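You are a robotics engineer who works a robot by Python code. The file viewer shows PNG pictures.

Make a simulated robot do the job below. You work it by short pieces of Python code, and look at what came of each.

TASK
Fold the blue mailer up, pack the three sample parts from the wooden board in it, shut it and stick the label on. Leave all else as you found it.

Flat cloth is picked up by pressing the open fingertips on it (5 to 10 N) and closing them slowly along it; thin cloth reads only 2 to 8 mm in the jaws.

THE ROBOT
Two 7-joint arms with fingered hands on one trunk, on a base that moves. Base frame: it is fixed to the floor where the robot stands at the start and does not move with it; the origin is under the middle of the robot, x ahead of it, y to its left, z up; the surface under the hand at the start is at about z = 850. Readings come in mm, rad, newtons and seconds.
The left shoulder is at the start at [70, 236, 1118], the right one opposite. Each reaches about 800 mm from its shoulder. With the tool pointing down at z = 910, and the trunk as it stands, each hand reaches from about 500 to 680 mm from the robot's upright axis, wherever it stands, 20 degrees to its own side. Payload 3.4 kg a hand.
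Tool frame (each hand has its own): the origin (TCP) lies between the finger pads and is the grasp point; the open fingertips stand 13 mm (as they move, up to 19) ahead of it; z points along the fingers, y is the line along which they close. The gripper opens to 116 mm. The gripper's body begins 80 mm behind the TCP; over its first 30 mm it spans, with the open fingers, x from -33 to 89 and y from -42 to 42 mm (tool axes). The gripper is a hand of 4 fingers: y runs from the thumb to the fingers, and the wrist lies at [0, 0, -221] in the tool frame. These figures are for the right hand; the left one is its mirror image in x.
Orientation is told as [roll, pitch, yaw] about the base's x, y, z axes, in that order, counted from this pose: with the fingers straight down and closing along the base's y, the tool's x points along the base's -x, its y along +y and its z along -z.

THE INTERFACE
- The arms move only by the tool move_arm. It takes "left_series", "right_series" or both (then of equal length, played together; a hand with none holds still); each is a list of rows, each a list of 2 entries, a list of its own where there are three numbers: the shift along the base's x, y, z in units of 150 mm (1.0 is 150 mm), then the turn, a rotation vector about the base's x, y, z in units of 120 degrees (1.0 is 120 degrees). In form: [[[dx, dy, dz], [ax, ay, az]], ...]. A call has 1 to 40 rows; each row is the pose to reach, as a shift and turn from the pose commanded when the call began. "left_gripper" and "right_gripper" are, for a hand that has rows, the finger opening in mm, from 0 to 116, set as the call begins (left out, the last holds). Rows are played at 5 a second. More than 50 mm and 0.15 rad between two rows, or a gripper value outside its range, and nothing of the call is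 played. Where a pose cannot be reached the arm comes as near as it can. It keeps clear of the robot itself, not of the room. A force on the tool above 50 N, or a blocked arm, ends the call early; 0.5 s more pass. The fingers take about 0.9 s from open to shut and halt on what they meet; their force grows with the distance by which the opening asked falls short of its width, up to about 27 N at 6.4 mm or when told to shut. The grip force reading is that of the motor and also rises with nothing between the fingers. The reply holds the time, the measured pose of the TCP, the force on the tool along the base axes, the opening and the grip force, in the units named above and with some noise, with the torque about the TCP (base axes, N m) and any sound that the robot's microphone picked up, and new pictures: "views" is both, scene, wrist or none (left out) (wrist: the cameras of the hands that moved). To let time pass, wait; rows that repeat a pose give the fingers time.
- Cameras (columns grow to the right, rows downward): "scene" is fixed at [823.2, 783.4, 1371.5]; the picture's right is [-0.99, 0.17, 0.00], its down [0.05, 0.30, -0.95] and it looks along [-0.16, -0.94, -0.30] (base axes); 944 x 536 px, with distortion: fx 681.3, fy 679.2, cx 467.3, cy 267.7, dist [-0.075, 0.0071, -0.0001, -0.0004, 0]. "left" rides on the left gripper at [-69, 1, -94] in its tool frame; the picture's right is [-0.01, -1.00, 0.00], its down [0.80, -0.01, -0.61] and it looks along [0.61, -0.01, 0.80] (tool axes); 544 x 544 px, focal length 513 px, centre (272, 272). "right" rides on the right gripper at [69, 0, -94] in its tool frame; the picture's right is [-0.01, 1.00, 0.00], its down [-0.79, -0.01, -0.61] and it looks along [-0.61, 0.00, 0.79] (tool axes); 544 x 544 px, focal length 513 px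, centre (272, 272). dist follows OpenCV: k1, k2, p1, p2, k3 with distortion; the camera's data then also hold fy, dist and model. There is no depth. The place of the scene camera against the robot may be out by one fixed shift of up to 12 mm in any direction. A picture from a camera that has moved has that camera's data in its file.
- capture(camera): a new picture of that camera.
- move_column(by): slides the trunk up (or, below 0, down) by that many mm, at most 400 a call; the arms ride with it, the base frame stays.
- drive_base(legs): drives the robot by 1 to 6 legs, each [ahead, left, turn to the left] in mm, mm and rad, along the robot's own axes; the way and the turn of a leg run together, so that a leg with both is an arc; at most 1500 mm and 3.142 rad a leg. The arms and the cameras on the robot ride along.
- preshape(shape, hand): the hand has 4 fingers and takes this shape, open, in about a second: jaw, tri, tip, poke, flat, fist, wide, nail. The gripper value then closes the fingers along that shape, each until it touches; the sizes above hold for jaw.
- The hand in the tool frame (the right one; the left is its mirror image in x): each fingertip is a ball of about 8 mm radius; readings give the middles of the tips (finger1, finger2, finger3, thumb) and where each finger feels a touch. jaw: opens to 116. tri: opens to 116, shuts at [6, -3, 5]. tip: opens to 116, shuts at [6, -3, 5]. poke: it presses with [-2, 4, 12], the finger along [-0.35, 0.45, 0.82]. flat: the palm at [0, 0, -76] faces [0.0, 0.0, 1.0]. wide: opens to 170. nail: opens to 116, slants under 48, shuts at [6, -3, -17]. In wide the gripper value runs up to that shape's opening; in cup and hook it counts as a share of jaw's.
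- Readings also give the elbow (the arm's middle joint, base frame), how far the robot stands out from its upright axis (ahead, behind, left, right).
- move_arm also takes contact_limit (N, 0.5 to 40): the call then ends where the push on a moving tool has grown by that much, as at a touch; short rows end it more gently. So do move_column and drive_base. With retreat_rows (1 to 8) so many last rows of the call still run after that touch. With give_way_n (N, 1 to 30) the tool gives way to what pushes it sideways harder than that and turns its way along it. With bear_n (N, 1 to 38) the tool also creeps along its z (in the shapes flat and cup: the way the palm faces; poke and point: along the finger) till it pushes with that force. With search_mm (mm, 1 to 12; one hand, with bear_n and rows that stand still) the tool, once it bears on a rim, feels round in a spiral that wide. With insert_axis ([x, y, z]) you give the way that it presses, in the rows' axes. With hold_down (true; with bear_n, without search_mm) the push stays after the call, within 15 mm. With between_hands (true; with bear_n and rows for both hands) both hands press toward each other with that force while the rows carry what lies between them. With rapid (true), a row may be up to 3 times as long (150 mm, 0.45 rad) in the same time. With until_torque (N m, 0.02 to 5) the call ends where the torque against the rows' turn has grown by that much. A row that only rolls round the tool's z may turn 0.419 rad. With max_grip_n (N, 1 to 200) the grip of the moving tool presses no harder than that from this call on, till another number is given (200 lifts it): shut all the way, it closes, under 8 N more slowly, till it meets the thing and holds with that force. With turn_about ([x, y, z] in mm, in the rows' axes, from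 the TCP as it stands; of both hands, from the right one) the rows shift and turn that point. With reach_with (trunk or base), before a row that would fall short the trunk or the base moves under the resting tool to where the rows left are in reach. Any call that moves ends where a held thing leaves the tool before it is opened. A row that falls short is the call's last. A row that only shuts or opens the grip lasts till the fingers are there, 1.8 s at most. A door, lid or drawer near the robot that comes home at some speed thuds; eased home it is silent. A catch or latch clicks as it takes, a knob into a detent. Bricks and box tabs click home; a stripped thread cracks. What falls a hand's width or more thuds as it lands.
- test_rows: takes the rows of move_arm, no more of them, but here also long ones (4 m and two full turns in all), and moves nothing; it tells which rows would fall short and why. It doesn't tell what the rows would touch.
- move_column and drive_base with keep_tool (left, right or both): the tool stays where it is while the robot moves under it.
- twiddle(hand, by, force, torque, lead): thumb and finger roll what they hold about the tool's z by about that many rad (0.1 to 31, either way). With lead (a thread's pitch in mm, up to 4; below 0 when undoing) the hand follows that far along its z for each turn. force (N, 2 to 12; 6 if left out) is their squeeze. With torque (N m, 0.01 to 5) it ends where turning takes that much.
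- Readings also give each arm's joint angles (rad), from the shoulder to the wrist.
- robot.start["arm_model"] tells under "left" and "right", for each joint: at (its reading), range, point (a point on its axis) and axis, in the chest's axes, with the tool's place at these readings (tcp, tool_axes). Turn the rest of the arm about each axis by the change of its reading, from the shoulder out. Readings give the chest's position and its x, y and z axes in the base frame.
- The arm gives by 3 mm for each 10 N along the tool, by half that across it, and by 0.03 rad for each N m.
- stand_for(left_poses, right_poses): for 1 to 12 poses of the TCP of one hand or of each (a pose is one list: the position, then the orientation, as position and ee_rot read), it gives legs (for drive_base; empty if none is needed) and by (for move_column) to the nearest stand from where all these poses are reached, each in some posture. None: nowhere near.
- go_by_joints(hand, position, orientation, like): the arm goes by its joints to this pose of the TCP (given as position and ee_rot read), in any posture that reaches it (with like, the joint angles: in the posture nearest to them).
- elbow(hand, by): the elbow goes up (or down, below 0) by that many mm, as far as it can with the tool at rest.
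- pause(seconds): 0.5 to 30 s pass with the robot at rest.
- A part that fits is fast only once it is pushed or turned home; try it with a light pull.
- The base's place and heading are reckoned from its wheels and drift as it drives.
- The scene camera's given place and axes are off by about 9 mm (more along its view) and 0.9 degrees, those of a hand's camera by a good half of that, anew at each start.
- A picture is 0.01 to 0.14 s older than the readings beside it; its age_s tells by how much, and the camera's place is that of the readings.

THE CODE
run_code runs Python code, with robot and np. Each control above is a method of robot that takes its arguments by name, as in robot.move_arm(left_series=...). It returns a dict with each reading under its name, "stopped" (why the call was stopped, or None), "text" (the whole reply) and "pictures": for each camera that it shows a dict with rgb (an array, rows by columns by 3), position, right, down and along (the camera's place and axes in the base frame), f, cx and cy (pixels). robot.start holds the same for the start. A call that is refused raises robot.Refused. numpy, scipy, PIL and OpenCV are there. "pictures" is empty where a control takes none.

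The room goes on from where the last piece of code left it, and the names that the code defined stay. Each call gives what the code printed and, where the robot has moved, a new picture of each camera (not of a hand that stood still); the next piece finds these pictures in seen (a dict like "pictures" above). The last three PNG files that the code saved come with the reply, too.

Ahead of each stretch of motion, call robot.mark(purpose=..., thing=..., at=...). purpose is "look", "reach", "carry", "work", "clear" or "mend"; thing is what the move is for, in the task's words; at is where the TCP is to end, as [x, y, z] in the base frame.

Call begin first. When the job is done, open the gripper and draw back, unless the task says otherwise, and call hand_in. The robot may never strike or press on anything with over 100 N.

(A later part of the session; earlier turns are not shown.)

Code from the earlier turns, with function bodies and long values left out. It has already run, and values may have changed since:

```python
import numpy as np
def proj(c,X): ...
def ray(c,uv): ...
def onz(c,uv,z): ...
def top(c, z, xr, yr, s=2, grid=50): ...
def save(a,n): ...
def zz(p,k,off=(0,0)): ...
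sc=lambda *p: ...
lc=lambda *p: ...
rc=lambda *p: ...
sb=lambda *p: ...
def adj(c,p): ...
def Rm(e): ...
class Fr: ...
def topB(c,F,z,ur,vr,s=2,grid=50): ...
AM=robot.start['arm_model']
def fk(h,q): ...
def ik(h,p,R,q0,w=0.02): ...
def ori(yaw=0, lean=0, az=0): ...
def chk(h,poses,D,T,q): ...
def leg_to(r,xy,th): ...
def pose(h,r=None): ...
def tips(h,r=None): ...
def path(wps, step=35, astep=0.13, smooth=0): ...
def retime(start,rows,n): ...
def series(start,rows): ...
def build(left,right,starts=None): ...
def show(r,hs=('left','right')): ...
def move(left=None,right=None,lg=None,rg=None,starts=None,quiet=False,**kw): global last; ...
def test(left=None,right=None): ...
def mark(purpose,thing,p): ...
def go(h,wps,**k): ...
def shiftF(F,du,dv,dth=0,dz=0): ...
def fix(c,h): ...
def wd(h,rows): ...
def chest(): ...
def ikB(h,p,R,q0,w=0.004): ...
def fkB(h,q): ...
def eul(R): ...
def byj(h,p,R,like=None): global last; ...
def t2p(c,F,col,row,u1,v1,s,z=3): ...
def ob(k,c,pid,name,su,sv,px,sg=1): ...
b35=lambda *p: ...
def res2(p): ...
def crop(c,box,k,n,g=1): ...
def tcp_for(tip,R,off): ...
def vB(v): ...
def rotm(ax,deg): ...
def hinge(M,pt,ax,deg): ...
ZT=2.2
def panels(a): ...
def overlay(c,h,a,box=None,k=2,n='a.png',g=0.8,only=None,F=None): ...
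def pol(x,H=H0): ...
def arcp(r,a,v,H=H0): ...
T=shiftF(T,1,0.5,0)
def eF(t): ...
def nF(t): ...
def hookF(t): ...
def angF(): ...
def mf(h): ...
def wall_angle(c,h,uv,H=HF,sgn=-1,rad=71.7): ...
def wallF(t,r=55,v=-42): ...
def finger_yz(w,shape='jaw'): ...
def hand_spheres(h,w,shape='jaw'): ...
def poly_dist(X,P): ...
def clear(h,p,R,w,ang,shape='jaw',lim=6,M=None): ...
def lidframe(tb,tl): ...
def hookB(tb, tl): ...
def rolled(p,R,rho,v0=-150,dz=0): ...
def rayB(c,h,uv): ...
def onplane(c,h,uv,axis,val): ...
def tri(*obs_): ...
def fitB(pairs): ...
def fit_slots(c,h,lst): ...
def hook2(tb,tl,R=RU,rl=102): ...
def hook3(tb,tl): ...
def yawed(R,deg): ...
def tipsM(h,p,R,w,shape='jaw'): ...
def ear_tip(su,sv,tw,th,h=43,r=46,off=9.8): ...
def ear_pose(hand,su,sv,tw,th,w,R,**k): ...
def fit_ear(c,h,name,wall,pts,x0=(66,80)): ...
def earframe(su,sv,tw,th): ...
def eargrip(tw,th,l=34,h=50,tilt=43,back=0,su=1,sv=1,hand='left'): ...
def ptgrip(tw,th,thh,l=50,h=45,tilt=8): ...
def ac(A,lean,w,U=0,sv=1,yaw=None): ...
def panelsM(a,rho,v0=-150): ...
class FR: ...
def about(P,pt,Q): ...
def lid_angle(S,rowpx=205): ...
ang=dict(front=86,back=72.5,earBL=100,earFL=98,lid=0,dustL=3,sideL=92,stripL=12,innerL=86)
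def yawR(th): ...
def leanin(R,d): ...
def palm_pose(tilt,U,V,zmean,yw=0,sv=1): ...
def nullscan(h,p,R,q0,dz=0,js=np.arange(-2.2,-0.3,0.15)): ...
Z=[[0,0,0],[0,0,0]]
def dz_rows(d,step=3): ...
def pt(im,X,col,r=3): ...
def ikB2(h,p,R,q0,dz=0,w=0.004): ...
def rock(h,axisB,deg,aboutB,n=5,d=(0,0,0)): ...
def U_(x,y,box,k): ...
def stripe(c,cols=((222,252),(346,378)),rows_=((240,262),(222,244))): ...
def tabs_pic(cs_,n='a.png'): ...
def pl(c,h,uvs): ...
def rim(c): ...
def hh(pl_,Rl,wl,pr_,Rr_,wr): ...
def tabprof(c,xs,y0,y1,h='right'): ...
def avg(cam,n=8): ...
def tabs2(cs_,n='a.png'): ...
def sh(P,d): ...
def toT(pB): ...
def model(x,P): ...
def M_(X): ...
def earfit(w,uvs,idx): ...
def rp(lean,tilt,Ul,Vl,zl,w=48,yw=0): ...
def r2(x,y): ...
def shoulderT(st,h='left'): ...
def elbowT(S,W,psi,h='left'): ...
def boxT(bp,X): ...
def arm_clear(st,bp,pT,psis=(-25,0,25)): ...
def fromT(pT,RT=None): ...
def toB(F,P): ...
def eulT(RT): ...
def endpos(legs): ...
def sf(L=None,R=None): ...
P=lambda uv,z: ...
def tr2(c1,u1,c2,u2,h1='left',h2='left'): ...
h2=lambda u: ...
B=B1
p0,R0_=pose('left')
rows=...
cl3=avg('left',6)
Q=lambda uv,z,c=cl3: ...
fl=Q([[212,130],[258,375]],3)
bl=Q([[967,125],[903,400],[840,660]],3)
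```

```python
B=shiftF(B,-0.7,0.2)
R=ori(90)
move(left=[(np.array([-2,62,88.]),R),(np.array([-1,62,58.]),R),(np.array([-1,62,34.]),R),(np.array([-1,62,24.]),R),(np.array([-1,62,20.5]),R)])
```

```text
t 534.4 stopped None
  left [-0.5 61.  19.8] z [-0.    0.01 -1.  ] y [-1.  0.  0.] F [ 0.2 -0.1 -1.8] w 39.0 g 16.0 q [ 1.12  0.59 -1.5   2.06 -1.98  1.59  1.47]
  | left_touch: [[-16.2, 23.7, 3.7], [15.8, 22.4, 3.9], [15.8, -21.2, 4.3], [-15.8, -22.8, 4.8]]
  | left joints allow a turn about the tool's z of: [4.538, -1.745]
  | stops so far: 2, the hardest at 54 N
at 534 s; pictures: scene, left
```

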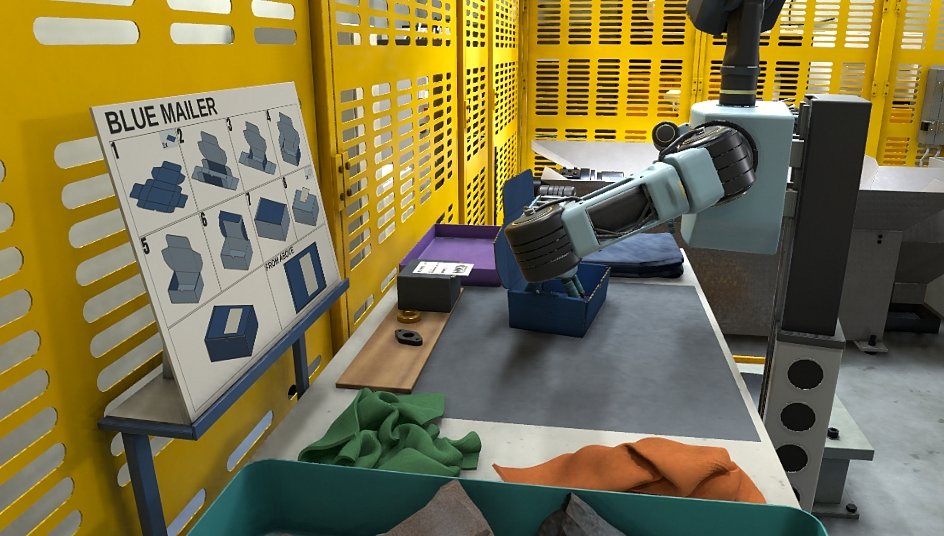

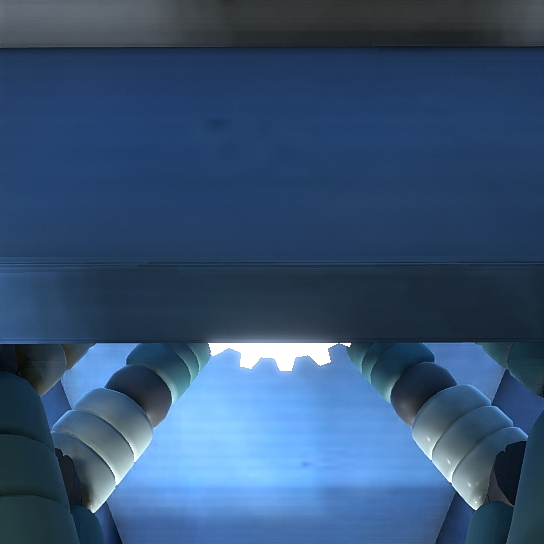

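```python
last=robot.move_arm(left_series=dz_rows([0,0,-5],2.5),contact_limit=1.5); show(last,['left'])
mark('clear','sample part (gear)',pose('left')[0])
last=robot.move_arm(left_series=[Z,Z],left_gripper=56); show(last,['left'])
print('elbow',T.b(last['left_elbow']).round(), [l for l in last['text'].split('\n') if 'trunk' in l])
p0,R0_=pose('left')
pf,Rf=fromT((433.3,121.2,21.5),ori(142.6))
print(pf)
rows=path([(p0,R0_),(np.array([-1,62,100.]),ori(90)),(np.array([-8,120,110.]),ori(100)),(np.array([5,225,108.]),ori(125)),(np.array([120,275,85.]),ori(150)),(pf+[-15,5,42],Rf),(pf+[0,0,20],Rf)],step=42,astep=0.14,smooth=1)
q=last['left_joint angles']
for p_,R_ in rows:
    o=ikB('left',p_,R_,q); q=o[0] if isinstance(o,tuple) else o
    print(p_.round(),clear('left',p_,R_,56,ang,lim=15),np.round(q,2))
print(wd('left',rows)); test(left=rows)
```

```text
t 535.7 stopped stopped in row 2 (left hand): the force on the tool changed by as much as was asked; the commanded pose now lies on the row's line, as far along as the tool got
  left [-1.3 62.1 17. ] z [-0.  0. -1.] y [-1.  0.  0.] F [-0.4  0.8 -1.3] w 39.0 g 15.4 q [ 1.11  0.58 -1.51  2.06 -2.    1.58  1.47]
  | left_touch: [[-16.5, 25.0, 3.7], [16.7, 22.4, 4.1], [15.6, -21.0, 3.2], [-16.0, -22.8, 4.4]]
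  | left joints allow a turn about the tool's z of: [4.538, -1.745]
  | stops so far: 2, the hardest at 54 N
  | stopped in row 2 (left hand): the force on the tool changed by as much as was asked; the commanded pose now lies on the row's line, as far along as the tool got
t 537.3 stopped None
  left [-0.7 62.  16.8] z [-0.  0. -1.] y [-1.  0.  0.] F [ 0.6  0.5 -0.1] w 56.8 g 0.0 q [ 1.11  0.58 -1.51  2.06 -2.    1.58  1.47]
  | left_mean force: [-0.15, 0.04, 0.25]
  | right_mean force: [-0.06, -0.03, 0.27]
  | left joints allow a turn about the tool's z of: [4.538, -1.745]
  | stops so far: 2, the hardest at 54 N
elbow [183. 285. 248.] ['trunk travel left (down, up): [-711.0, 229.0]']
[221.30516908 252.38600391  21.5       ]
[-1. 62. 57.] {'thp/lid': 11.8, 'f3p/lid': 11.9, 'thl/lid': 12.3, 'f3l/lid': 12.4} [ 1.17  0.58 -1.44  2.1  -1.9   1.65  1.49]
[-2. 71. 89.] {'f1t/stripL': 10.0, 'tht/stripL': 10.0, 'f1t/innerL': 10.6, 'tht/innerL': 10.7, 'f1l/stripL': 13.6, 'thl/stripL': 13.6, 'tht/earBL': 13.9, 'f1t/earFL': 13.9, 'f1l/innerL': 13.9, 'thl/innerL': 13.9, 'f1t/sideL': 15.0, 'tht/sideL': 15.0} [ 1.22  0.62 -1.38  2.15 -1.82  1.71  1.5 ]
[ -4.  98. 105.] {'f1t/innerL': 14.9} [ 1.23  0.72 -1.34  2.22 -1.77  1.73  1.57]
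[ -5. 134. 109.] {} [ 1.22  0.86 -1.3   2.28 -1.75  1.72  1.62]
[ -2. 167. 109.] {'f3p/dustL': 10.6, 'f3l/dustL': 11.1} [ 1.2   0.99 -1.28  2.31 -1.73  1.69  1.66]
[  3. 198. 108.] {} [ 1.19  1.1  -1.26  2.31 -1.72  1.66  1.69]
[ 18. 225. 105.] {} [ 1.18  1.17 -1.25  2.26 -1.71  1.63  1.71]
[ 47. 243. 100.] {} [ 1.17  1.16 -1.25  2.14 -1.72  1.62  1.73]
[ 82. 259.  93.] {} [ 1.18  1.11 -1.25  1.98 -1.74  1.61  1.76]
[118. 269.  85.] {} [ 1.19  1.03 -1.25  1.81 -1.76  1.61  1.79]
[156. 267.  76.] {} [ 1.21  0.92 -1.26  1.62 -1.79  1.6   1.76]
[191. 260.  63.] {} [ 1.23  0.79 -1.28  1.41 -1.81  1.57  1.72]
[221. 252.  42.] {} [ 1.23  0.66 -1.3   1.2  -1.84  1.53  1.65]
[338. 326. 309. 294. 287. 286. 299. 328. 365. 402. 440. 476. 509.]
TEST every row is in reach
left fingertips at the last pose, as now bent (base frame): [[697.0, -372.0, 886.0], [719.0, -403.0, 886.0], [780.0, -363.0, 887.0], [758.0, -332.0, 887.0]]
at 537 s; pictures: scene, left
```

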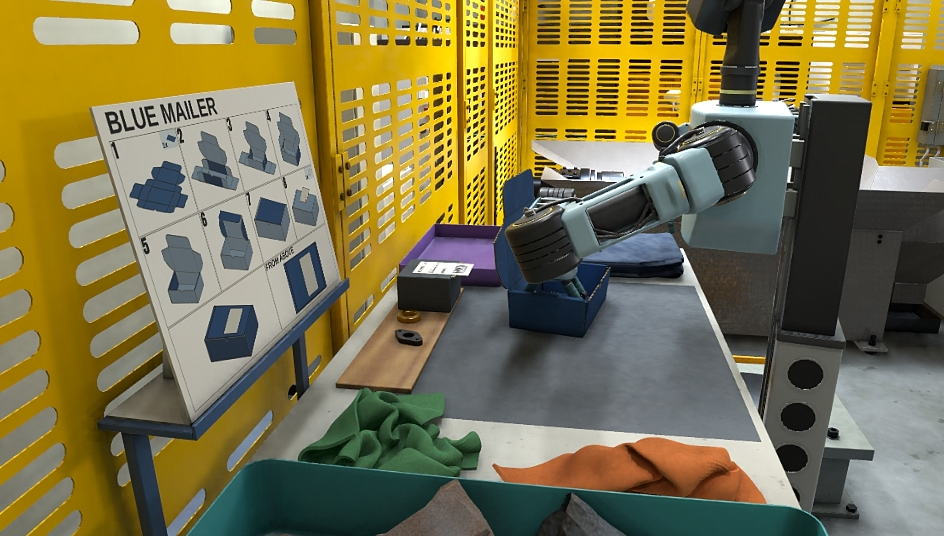

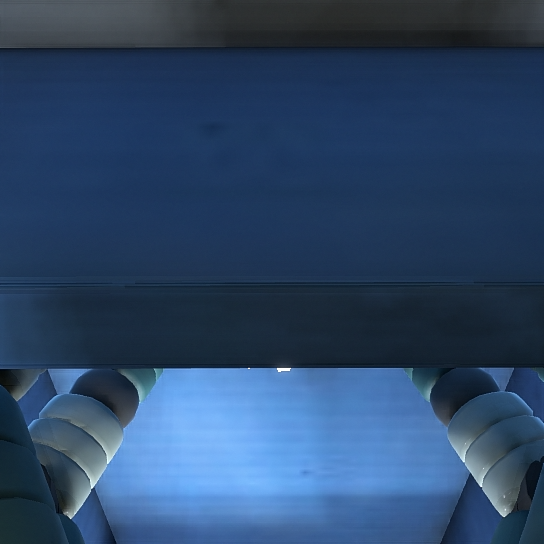

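```python
rows=path([(p0,R0_),(np.array([-1,62,104.]),ori(90)),(np.array([-14,120,114.]),ori(94)),(np.array([-8,228,108.]),ori(120)),(np.array([120,275,85.]),ori(150)),(pf+[-12,4,45],Rf),(pf+[0,0,22],Rf)],step=42,astep=0.14,smooth=1)
rows+=[(pf+[0,0,11],Rf)]
print([clear('left',p_,R_,50,ang,lim=14) for p_,R_ in rows])
mark('reach','sample part (flange)',pf)
move(left=rows,lg=50)
cl4=avg('left',4); crop(cl4,(0,0,544,544),2,'a.png',0.8)
```

```text
[{'f3p/lid': 12.7, 'thp/lid': 12.7, 'f3l/lid': 13.2, 'thl/lid': 13.2}, {'f1t/stripL': 11.3, 'tht/stripL': 11.3, 'f1t/innerL': 12.0, 'tht/innerL': 12.0}, {}, {}, {}, {}, {}, {}, {}, {}, {}, {}, {}, {}, {}]
t 540.9 stopped None
  left [221.1 253.2  32.2] z [-0.  0. -1.] y [-0.42 -0.91 -0.  ] F [ 0.9 -0.1  0.1] w 50.0 g 0.0 q [ 1.21  0.66 -1.29  1.21 -1.86  1.52  1.66]
  | left joints allow a turn about the tool's z of: [4.538, -1.396]
  | stops so far: 2, the hardest at 54 N
at 541 s; pictures: scene, left, a.png
```

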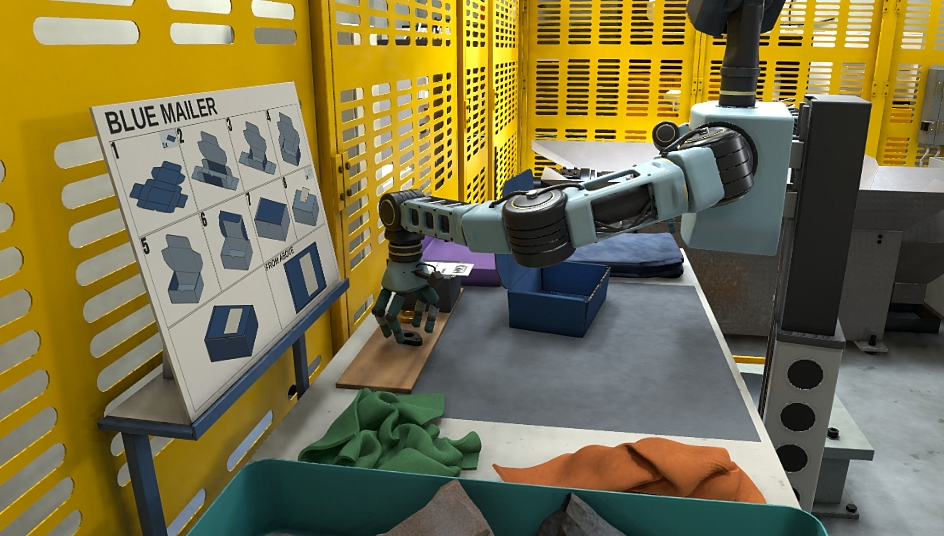

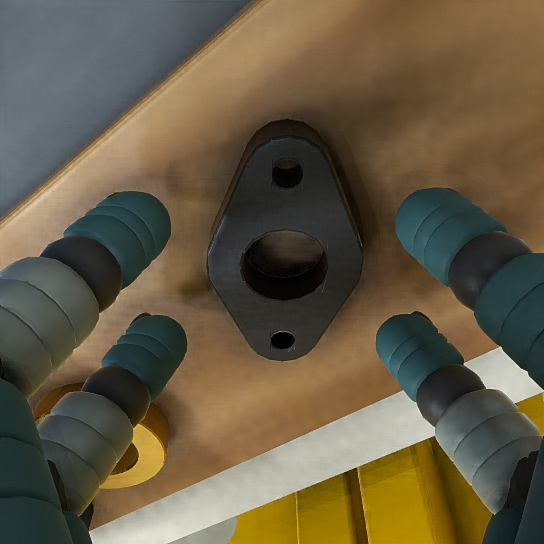

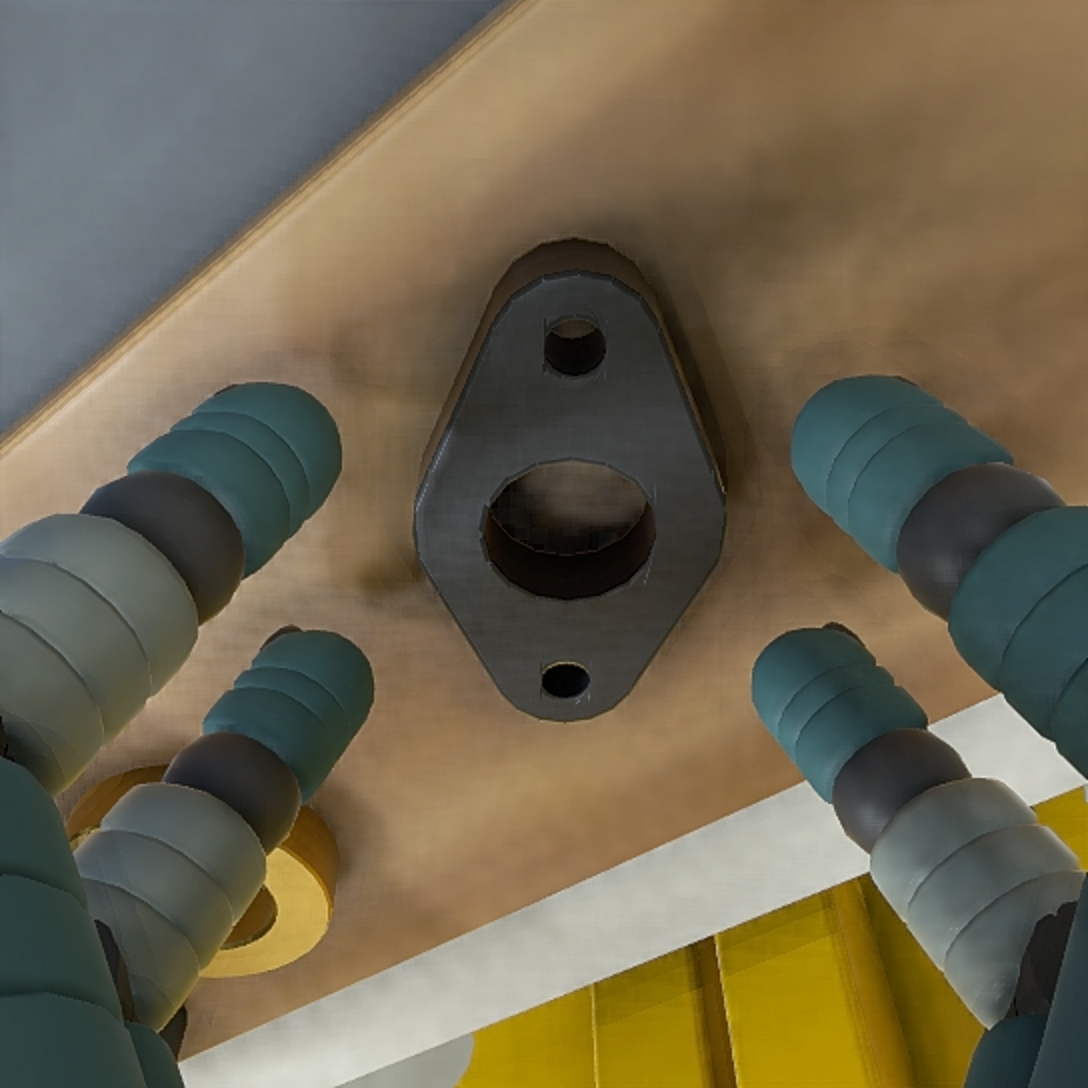

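```python
X=Q([[575,346],[566,680],[568,530]],19.5,cl4); print(X.round(1),pf)
pc=(X[0]+X[1])/2; pc[2]=22.0
move(left=[(pc+[0,0,3],Rf),(pc,Rf)])
last=robot.move_arm(left_series=[Z],left_gripper=10,max_grip_n=16); show(last,['left'])
p0,R0_=pose('left')
rows=[(p0+[0,0,5],R0_),(p0+[0,0,16],R0_)]+path([(p0+[0,0,16],R0_),(p0+[-20,8,52],R0_),(np.array([70,265,108.]),ori(154)),(np.array([-8,215,112.]),ori(154)),(np.array([-8,110,114.]),ori(154)),(np.array([-4,-10,108.]),ori(154)),(np.array([-3,-10,40.]),ori(154))],step=42,smooth=1)+[(np.array([-3,-10,24.]),ori(154)),(np.array([-3,-10,18.5]),ori(154))]
for p_,R_ in rows: print(p_.round(),clear('left',p_,R_,30,ang,lim=16) if p_[2]>35 else '')
print(wd('left',rows)); test(left=rows)
```

```text
[[197.2 264.7  19.5]
 [243.5 242.3  19.5]
 [219.8 253.5  19.5]] [221.30516908 252.38600391  21.5       ]
t 541.5 stopped None
  left [220.8 252.7  22.9] z [ 0. -0. -1.] y [-0.43 -0.9   0.  ] F [-0.1  0.5  3. ] w 50.0 g 0.2 q [ 1.2   0.66 -1.3   1.2  -1.86  1.5   1.65]
  | left_touch: [[-20.4, 35.4, 13.0], [16.3, 35.7, 13.6], [16.2, -36.1, 13.6], -]
  | left joints allow a turn about the tool's z of: [4.538, -1.396]
  | stops so far: 2, the hardest at 54 N
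t 542.3 stopped None
  left [220.7 252.1  24.1] z [ 0. -0. -1.] y [-0.43 -0.9   0.  ] F [-0.5 -0.9  2.3] w 25.3 g 16.2 q [ 1.2   0.66 -1.29  1.2  -1.86  1.5   1.65]
  | left_mean force: [-0.25, -0.29, 4.18]
  | left_touch: [[-17.6, 18.3, 7.7], [15.7, 15.4, 6.2], [17.0, -15.1, 3.6], [-16.2, -16.4, 8.2]]
  | right_mean force: [0.26, 0.3, -0.19]
  | left joints allow a turn about the tool's z of: [4.538, -1.396]
  | stops so far: 2, the hardest at 54 N
[221. 252.  29.] 
[221. 252.  40.] {}
[197. 258.  69.] {}
[163. 261.  85.] {}
[124. 263.  95.] {}
[ 86. 261. 103.] {}
[ 50. 250. 108.] {}
[ 18. 229. 111.] {}
[ -2. 200. 112.] {}
[ -8. 163. 113.] {}
[ -8. 123. 113.] {}
[ -7.  83. 112.] {}
[ -6.  42. 111.] {}
[ -5.   9. 102.] {}
[-4. -7. 77.] {}
[ -3. -10.  40.] {}
[ -3. -10.  24.] 
[ -3. -10.  18.] 
[510. 508. 480. 445. 406. 367. 330. 298. 280. 282. 295. 314. 337. 358. 372. 382. 386. 388.]
TEST every row is in reach
left fingertips at the last pose, as now bent (base frame): [[382.0, -467.0, 861.0], [403.0, -499.0, 862.0], [437.0, -477.0, 863.0], [417.0, -445.0, 863.0]]
at 542 s; pictures: scene, left
```

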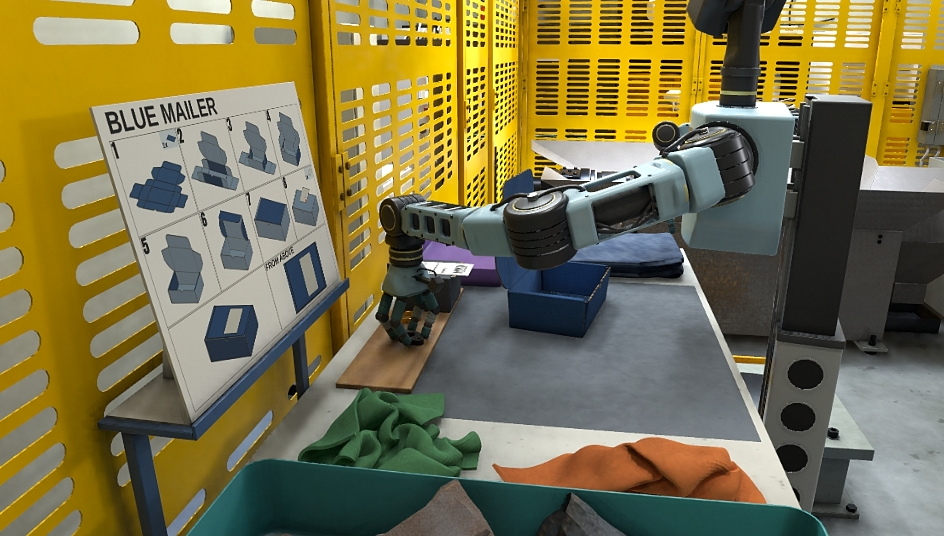

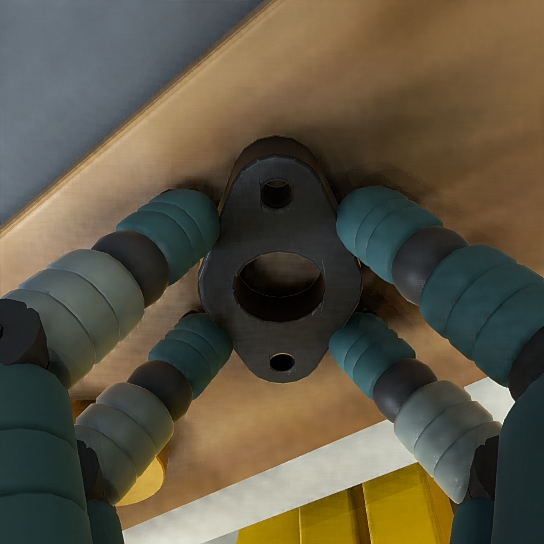

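```python
rows[-1]=(np.array([-3,-10,19.5]),ori(154))
mark('carry','sample part (flange)',(-3,-10,18))
move(left=rows)
```

```text
t 546.4 stopped None
  left [-2.8 -9.5 17.4] z [ 0.  0. -1.] y [-0.44 -0.9  -0.  ] F [-0.1 -0.2 -1.3] w 27.3 g 16.1 q [ 1.11  0.32 -1.51  1.89 -2.02  1.62  2.66]
  | left_touch: [[-16.9, 15.0, 4.2], [16.6, 13.7, 3.6], [17.5, -15.0, 4.0], [-17.2, -14.8, 2.7]]
  | left joints allow a turn about the tool's z of: [5.76, -0.524]
  | stops so far: 2, the hardest at 54 N
at 546 s; pictures: scene, left
```

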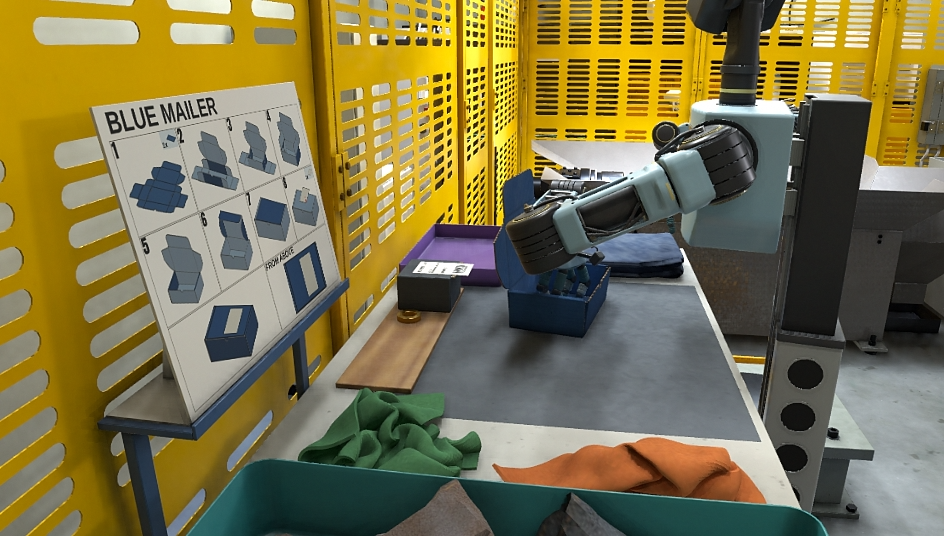

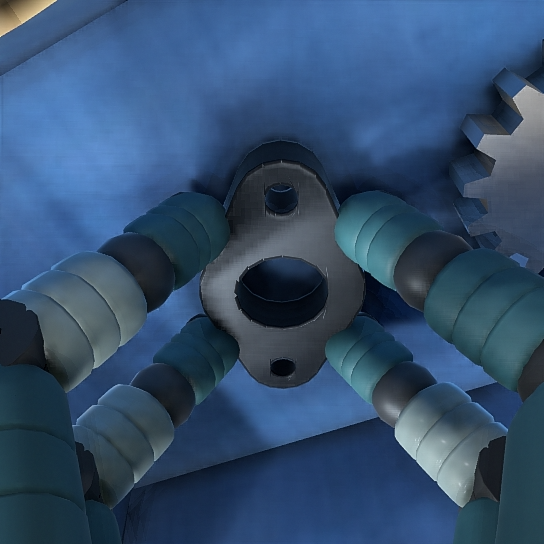

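```python
mark('clear','sample part (flange)',pose('left')[0])
last=robot.move_arm(left_series=[Z,Z],left_gripper=42); show(last,['left'])
print('elbow',T.b(last['left_elbow']).round())
print(arm_clear((-176.8,-3.9,-12.5,352),(164.4,-79.7,-12),(456.6,24,22),psis=(-45,-25,0,25)))
p0,R0_=pose('left')
pr,Rr_=fromT((456.6,23.5,22.5),ori(90)); print(pr)
rows=path([(p0,R0_),(np.array([-3,-5,95.]),ori(154)),(np.array([-10,80,114.]),ori(150)),(np.array([-12,225,110.]),ori(135)),(np.array([130,265,100.]),ori(115)),(pr+[-20,28,60],Rr_),(pr+[0,0,24],Rr_)],step=44,astep=0.14,smooth=1)+[(pr+[0,0,12],Rr_)]
print([clear('left',p_,R_,54,ang,lim=14) for p_,R_ in rows])
print(wd('left',rows)); test(left=rows)
```

```text
t 547.6 stopped None
  left [-2.3 -9.5 17. ] z [ 0.  0. -1.] y [-0.44 -0.9  -0.  ] F [-0.  -0.4  0.3] w 41.3 g 0.1 q [ 1.11  0.32 -1.51  1.89 -2.02  1.62  2.66]
  | left_mean force: [0.01, 0.07, -0.53]
  | right_mean force: [0.0, -0.04, 0.27]
  | left joints allow a turn about the tool's z of: [5.76, -0.524]
  | stops so far: 2, the hardest at 54 N
elbow [190. 217. 238.]
(563, array([34., 48., 63., 74.]))
[264.40898037 161.66532572  22.5       ]
[{}, {}, {}, {}, {}, {}, {}, {}, {}, {}, {}, {}, {}, {}, {}, {}]
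[375. 359. 334. 309. 290. 277. 278. 304. 343. 384. 423. 460. 496. 529. 556. 558.]
TEST every row is in reach
left fingertips at the last pose, as now bent (base frame): [[706.0, -439.0, 880.0], [693.0, -475.0, 880.0], [747.0, -495.0, 880.0], [760.0, -459.0, 880.0]]
at 548 s; pictures: scene, left
```

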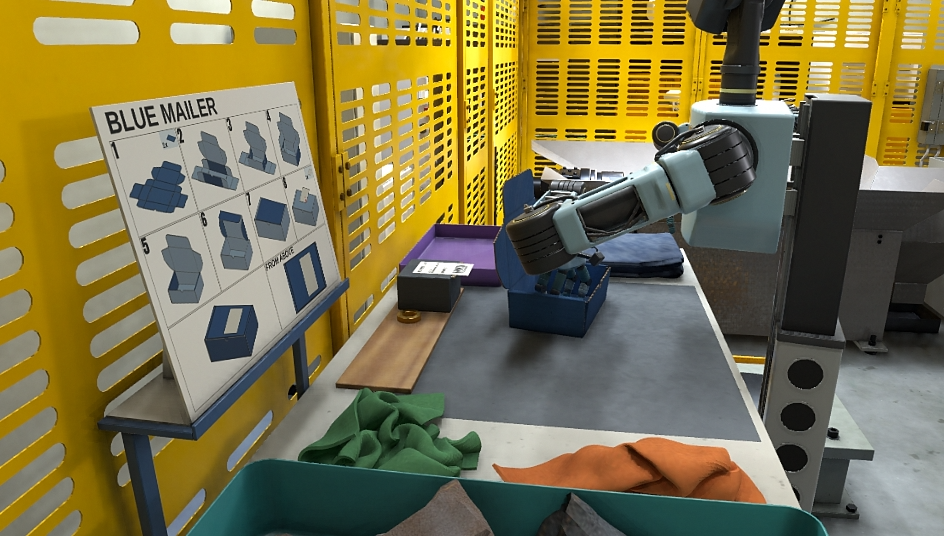

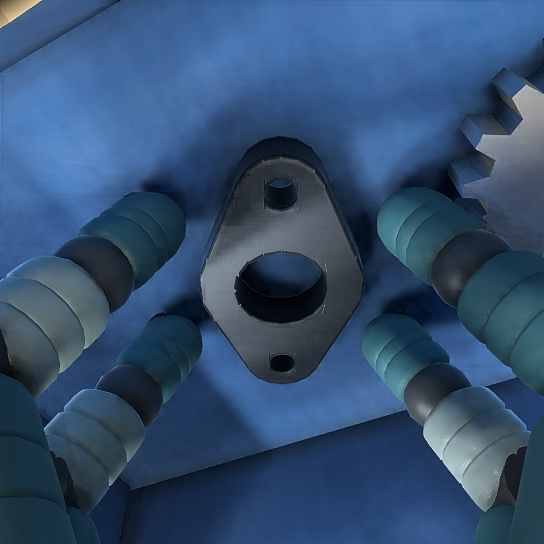

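```python
mark('reach','sample part (ring)',pr)
move(left=rows)
cl5=avg('left',4); crop(cl5,(0,0,544,544),2,'a.png',0.8)
```

```text
t 551.4 stopped None
  left [263.6 162.5  36.1] z [-0. -0. -1.] y [-0.98 -0.2   0.  ] F [ 0.3 -0.1  0.4] w 40.8 g 0.0 q [ 1.31  0.29 -1.35  0.8  -1.85  1.5   0.71]
  | left joints allow a turn about the tool's z of: [3.665, -2.269]
  | stops so far: 2, the hardest at 54 N
at 551 s; pictures: scene, left, a.png
```

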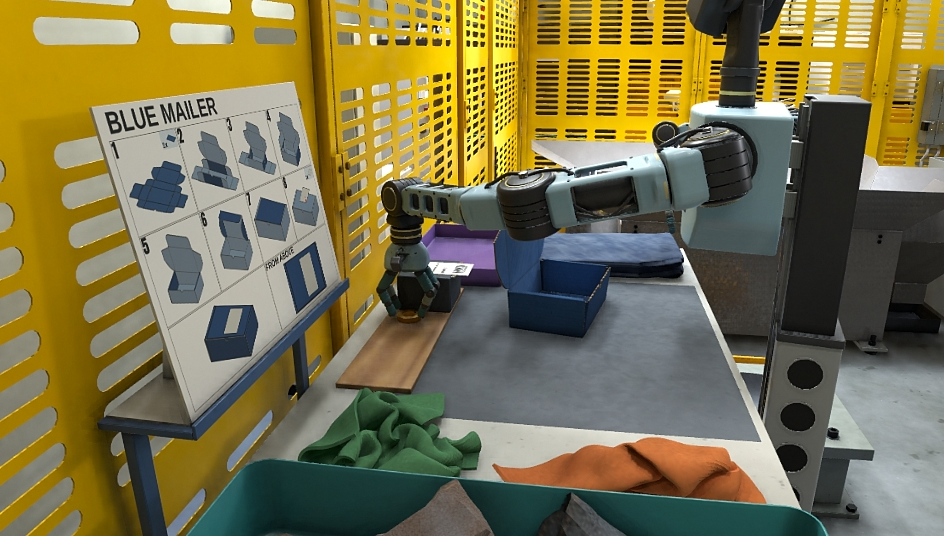

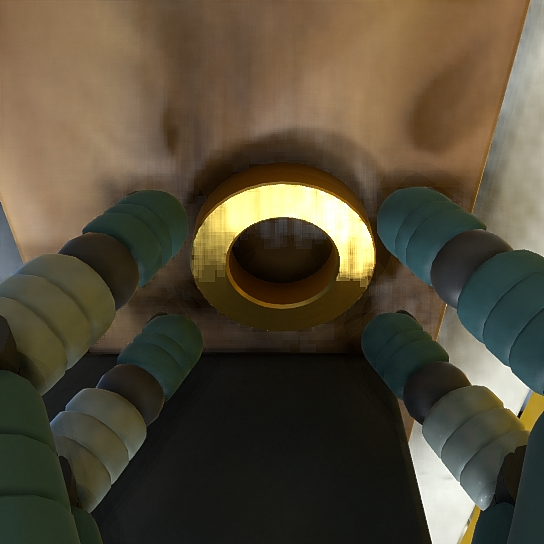

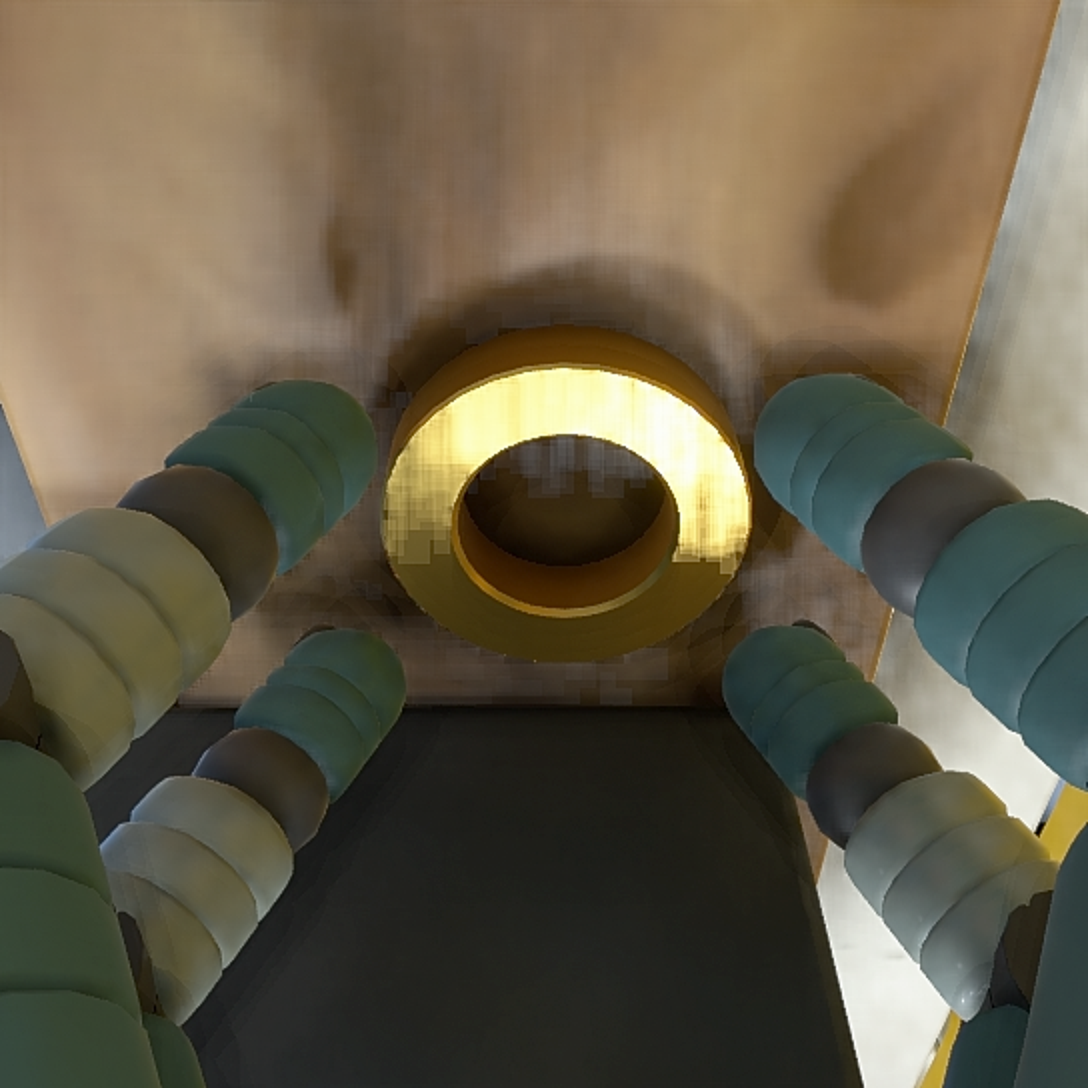

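```python
X=Q([[566,364],[566,661],[382,520],[752,520]],19.5,cl5); print(X.round(1),pr)
pc=(X[0]+X[1])/2; pc[2]=23.0
move(left=[(pc+[0,0,9],Rr_),(pc+[0,0,3],Rr_),(pc,Rr_)],lg=50)
last=robot.move_arm(left_series=[Z],left_gripper=15,max_grip_n=16); show(last,['left'])
p0,R0_=pose('left')
rows=[(p0+[0,0,5],R0_),(p0+[-1,2,16],R0_)]+path([(p0+[-1,2,16],R0_),(p0+[-24,34,56],R0_),(np.array([120,262,104.]),ori(98)),(np.array([-16,225,112.]),ori(90)),(np.array([-14,110,114.]),ori(90)),(np.array([-3,-64,110.]),ori(90)),(np.array([-1,-65,42.]),ori(90))],step=44,smooth=1)+[(np.array([-1,-65,25.]),ori(90)),(np.array([-1,-65,19.]),ori(90))]
for p_,R_ in rows: print(p_.round(),clear('left',p_,R_,34,ang,lim=13) if p_[2]>35 else '')
print(wd('left',rows)); test(left=rows)
```

```text
[[258.5 184.2  19.5]
 [268.8 137.9  19.5]
 [240.1 157.7  19.5]
 [286.9 167.2  19.5]] [264.40898037 161.66532572  22.5       ]
t 552.5 stopped None
  left [263.4 158.4  22.3] z [ 0.  0. -1.] y [-0.98 -0.21 -0.  ] F [0.1 0.9 4.4] w 48.5 g 0.0 q [ 1.29  0.27 -1.35  0.78 -1.86  1.47  0.71]
  | left_touch: [[-17.6, 35.3, 13.6], [18.8, 34.7, 14.9], [19.9, -36.1, 12.9], -]
  | left joints allow a turn about the tool's z of: [3.665, -2.269]
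  | stops so far: 2, the hardest at 54 N
t 553.6 stopped None
  left [264.1 158.6  24.2] z [ 0.  0. -1.] y [-0.98 -0.21 -0.  ] F [-1.  -0.4  2.8] w 31.3 g 15.3 q [ 1.29  0.27 -1.35  0.77 -1.86  1.47  0.7 ]
  | left_mean force: [-0.95, 0.64, 4.38]
  | left_touch: [[-16.0, 19.5, 4.8], [16.1, 18.3, 4.9], [15.8, -15.0, 2.8], [-17.1, -16.9, 3.2]]
  | right_mean force: [0.16, -0.13, 0.1]
  | left joints allow a turn about the tool's z of: [3.665, -2.269]
  | stops so far: 2, the hardest at 54 N
[264. 159.  29.] 
[263. 161.  40.] {}
[242. 185.  67.] {}
[212. 208.  84.] {}
[177. 229.  93.] {}
[139. 247. 100.] {}
[100. 252. 105.] {}
[ 58. 245. 108.] {}
[ 19. 232. 110.] {}
[ -8. 209. 112.] {}
[-15. 172. 113.] {}
[-14. 128. 113.] {}
[-12.  85. 113.] {}
[-10.  42. 112.] {}
[ -7.  -2. 111.] {}
[ -4. -39. 104.] {}
[ -2. -60.  81.] {}
[ -1. -65.  42.] {'f2l/stripR': 11.7, 'f3l/stripR': 11.7, 'f2p/stripR': 11.8, 'f3p/stripR': 11.8, 'f2p/innerR': 12.6, 'f3p/innerR': 12.6, 'f2l/innerR': 12.9, 'f3l/innerR': 12.9}
[ -1. -65.  25.] 
[ -1. -65.  19.] 
[559. 556. 528. 495. 458. 420. 381. 339. 300. 275. 274. 288. 309. 335. 364. 392. 410. 421. 425. 427.]
TEST every row is in reach
left fingertips at the last pose, as now bent (base frame): [[373.0, -490.0, 863.0], [355.0, -524.0, 863.0], [389.0, -545.0, 864.0], [411.0, -513.0, 864.0]]
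at 554 s; pictures: scene, left
```

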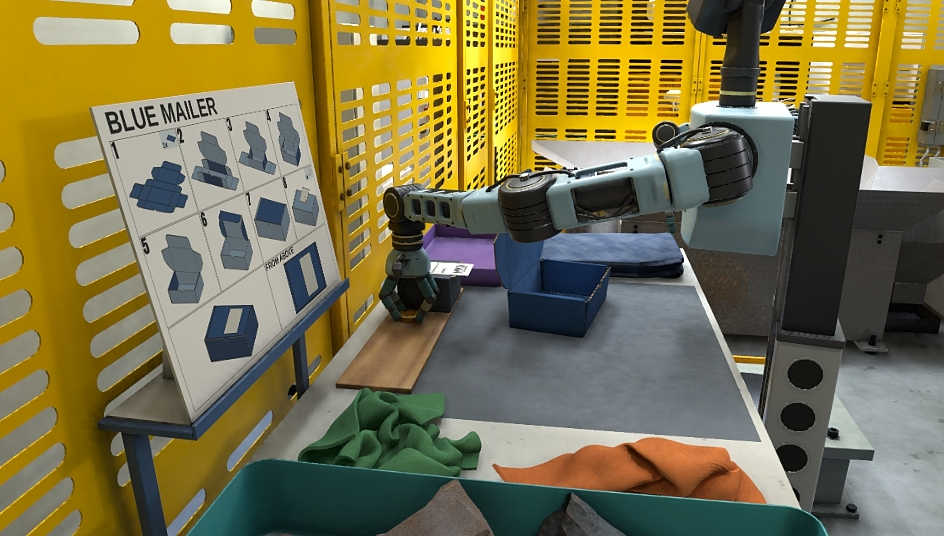

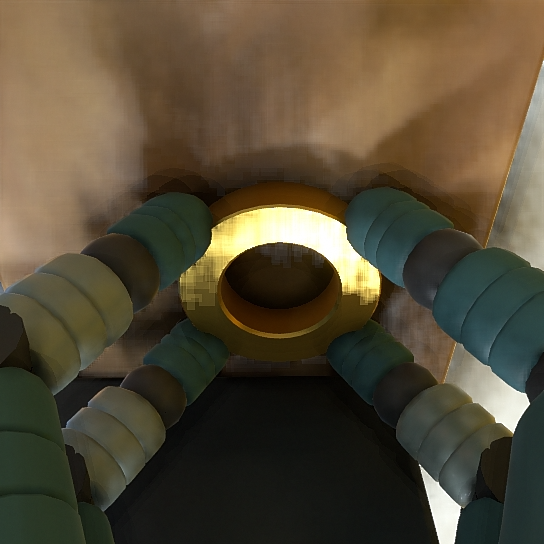

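```python
mark('carry','sample part (ring)',(-1,-65,17))
move(left=rows)
print('elbow',B.b(last['left_elbow']).round())
```

```text
t 558.2 stopped None
  left [ -2.3 -64.2  16.4] z [-0.   -0.01 -1.  ] y [-1. -0.  0.] F [-0.5  0.   1.2] w 30.8 g 15.8 q [ 1.15  0.14 -1.55  1.71 -1.99  1.58  1.58]
  | left_touch: [[-16.2, 18.6, 4.4], [16.2, 17.2, 4.0], [14.2, -16.2, 3.6], [-17.0, -16.9, 3.8]]
  | left joints allow a turn about the tool's z of: [4.538, -1.745]
  | stops so far: 2, the hardest at 54 N
elbow [-27. 242. 243.]
at 558 s; pictures: scene, left
```

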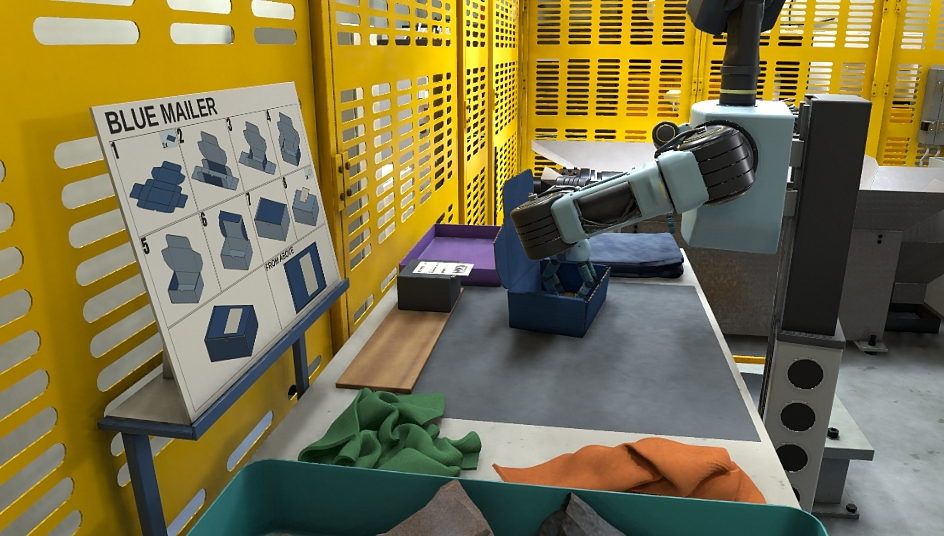

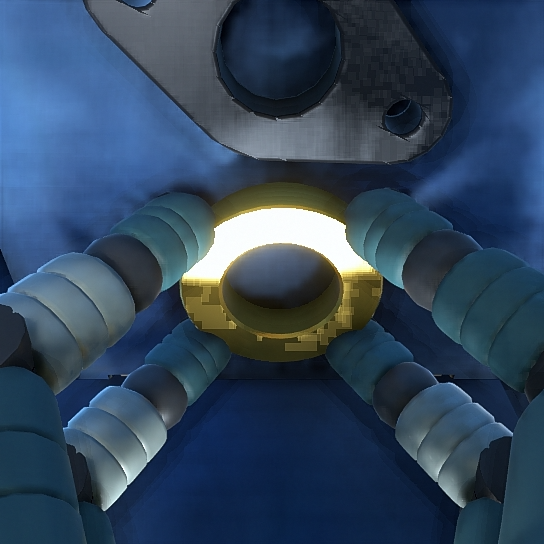

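```python
mark('clear','sample part (ring)',pose('left')[0])
last=robot.move_arm(left_series=[Z,Z],left_gripper=44,max_grip_n=200); show(last,['left'])
print({h:np.round(AM[h]['range'],2).tolist() for h in('left','right')})
x,y,h=last['robot x, y, heading']; print(B.b([x,y,850]).round(1),np.degrees(h-B.th)); print(pose('right')[0].round(), ZT)
cs=avg('scene',8); overlay(cs,'scene',ang,box=(470,150,650,350),k=5,n='a.png',g=0.7,only=['lid','tuck','dustL','sideL','front'])
```

```text
t 559.8 stopped None
  left [ -1.9 -63.8  16. ] z [-0.   -0.01 -1.  ] y [-1. -0.  0.] F [-0.4  0.5  1.1] w 35.6 g 0.2 q [ 1.15  0.14 -1.55  1.71 -1.99  1.58  1.58]
  | left_mean force: [-0.2, 0.05, 1.38]
  | left_touch: [[-14.9, 18.5, 3.3], [15.3, 16.0, 2.7], [15.2, -17.2, 3.1], [-17.1, -21.4, 6.7]]
  | right_mean force: [0.01, -0.08, 0.12]
  | left joints allow a turn about the tool's z of: [4.538, -1.745]
  | stops so far: 2, the hardest at 54 N
{'left': [[-1.15, 2.97], [-0.4, 2.57], [-2.57, 2.57], [0.03, 2.51], [-2.86, 2.86], [-2.01, 2.01], [-3.0, 3.0]], 'right': [[-1.15, 2.97], [-0.4, 2.57], [-2.57, 2.57], [0.03, 2.51], [-2.86, 2.86], [-2.01, 2.01], [-3.0, 3.0]]}
[-349.4    3.2   -0.3] -0.4782358363803008
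[-195. -390.  110.] 2.2
at 560 s; pictures: scene, left, a.png
```

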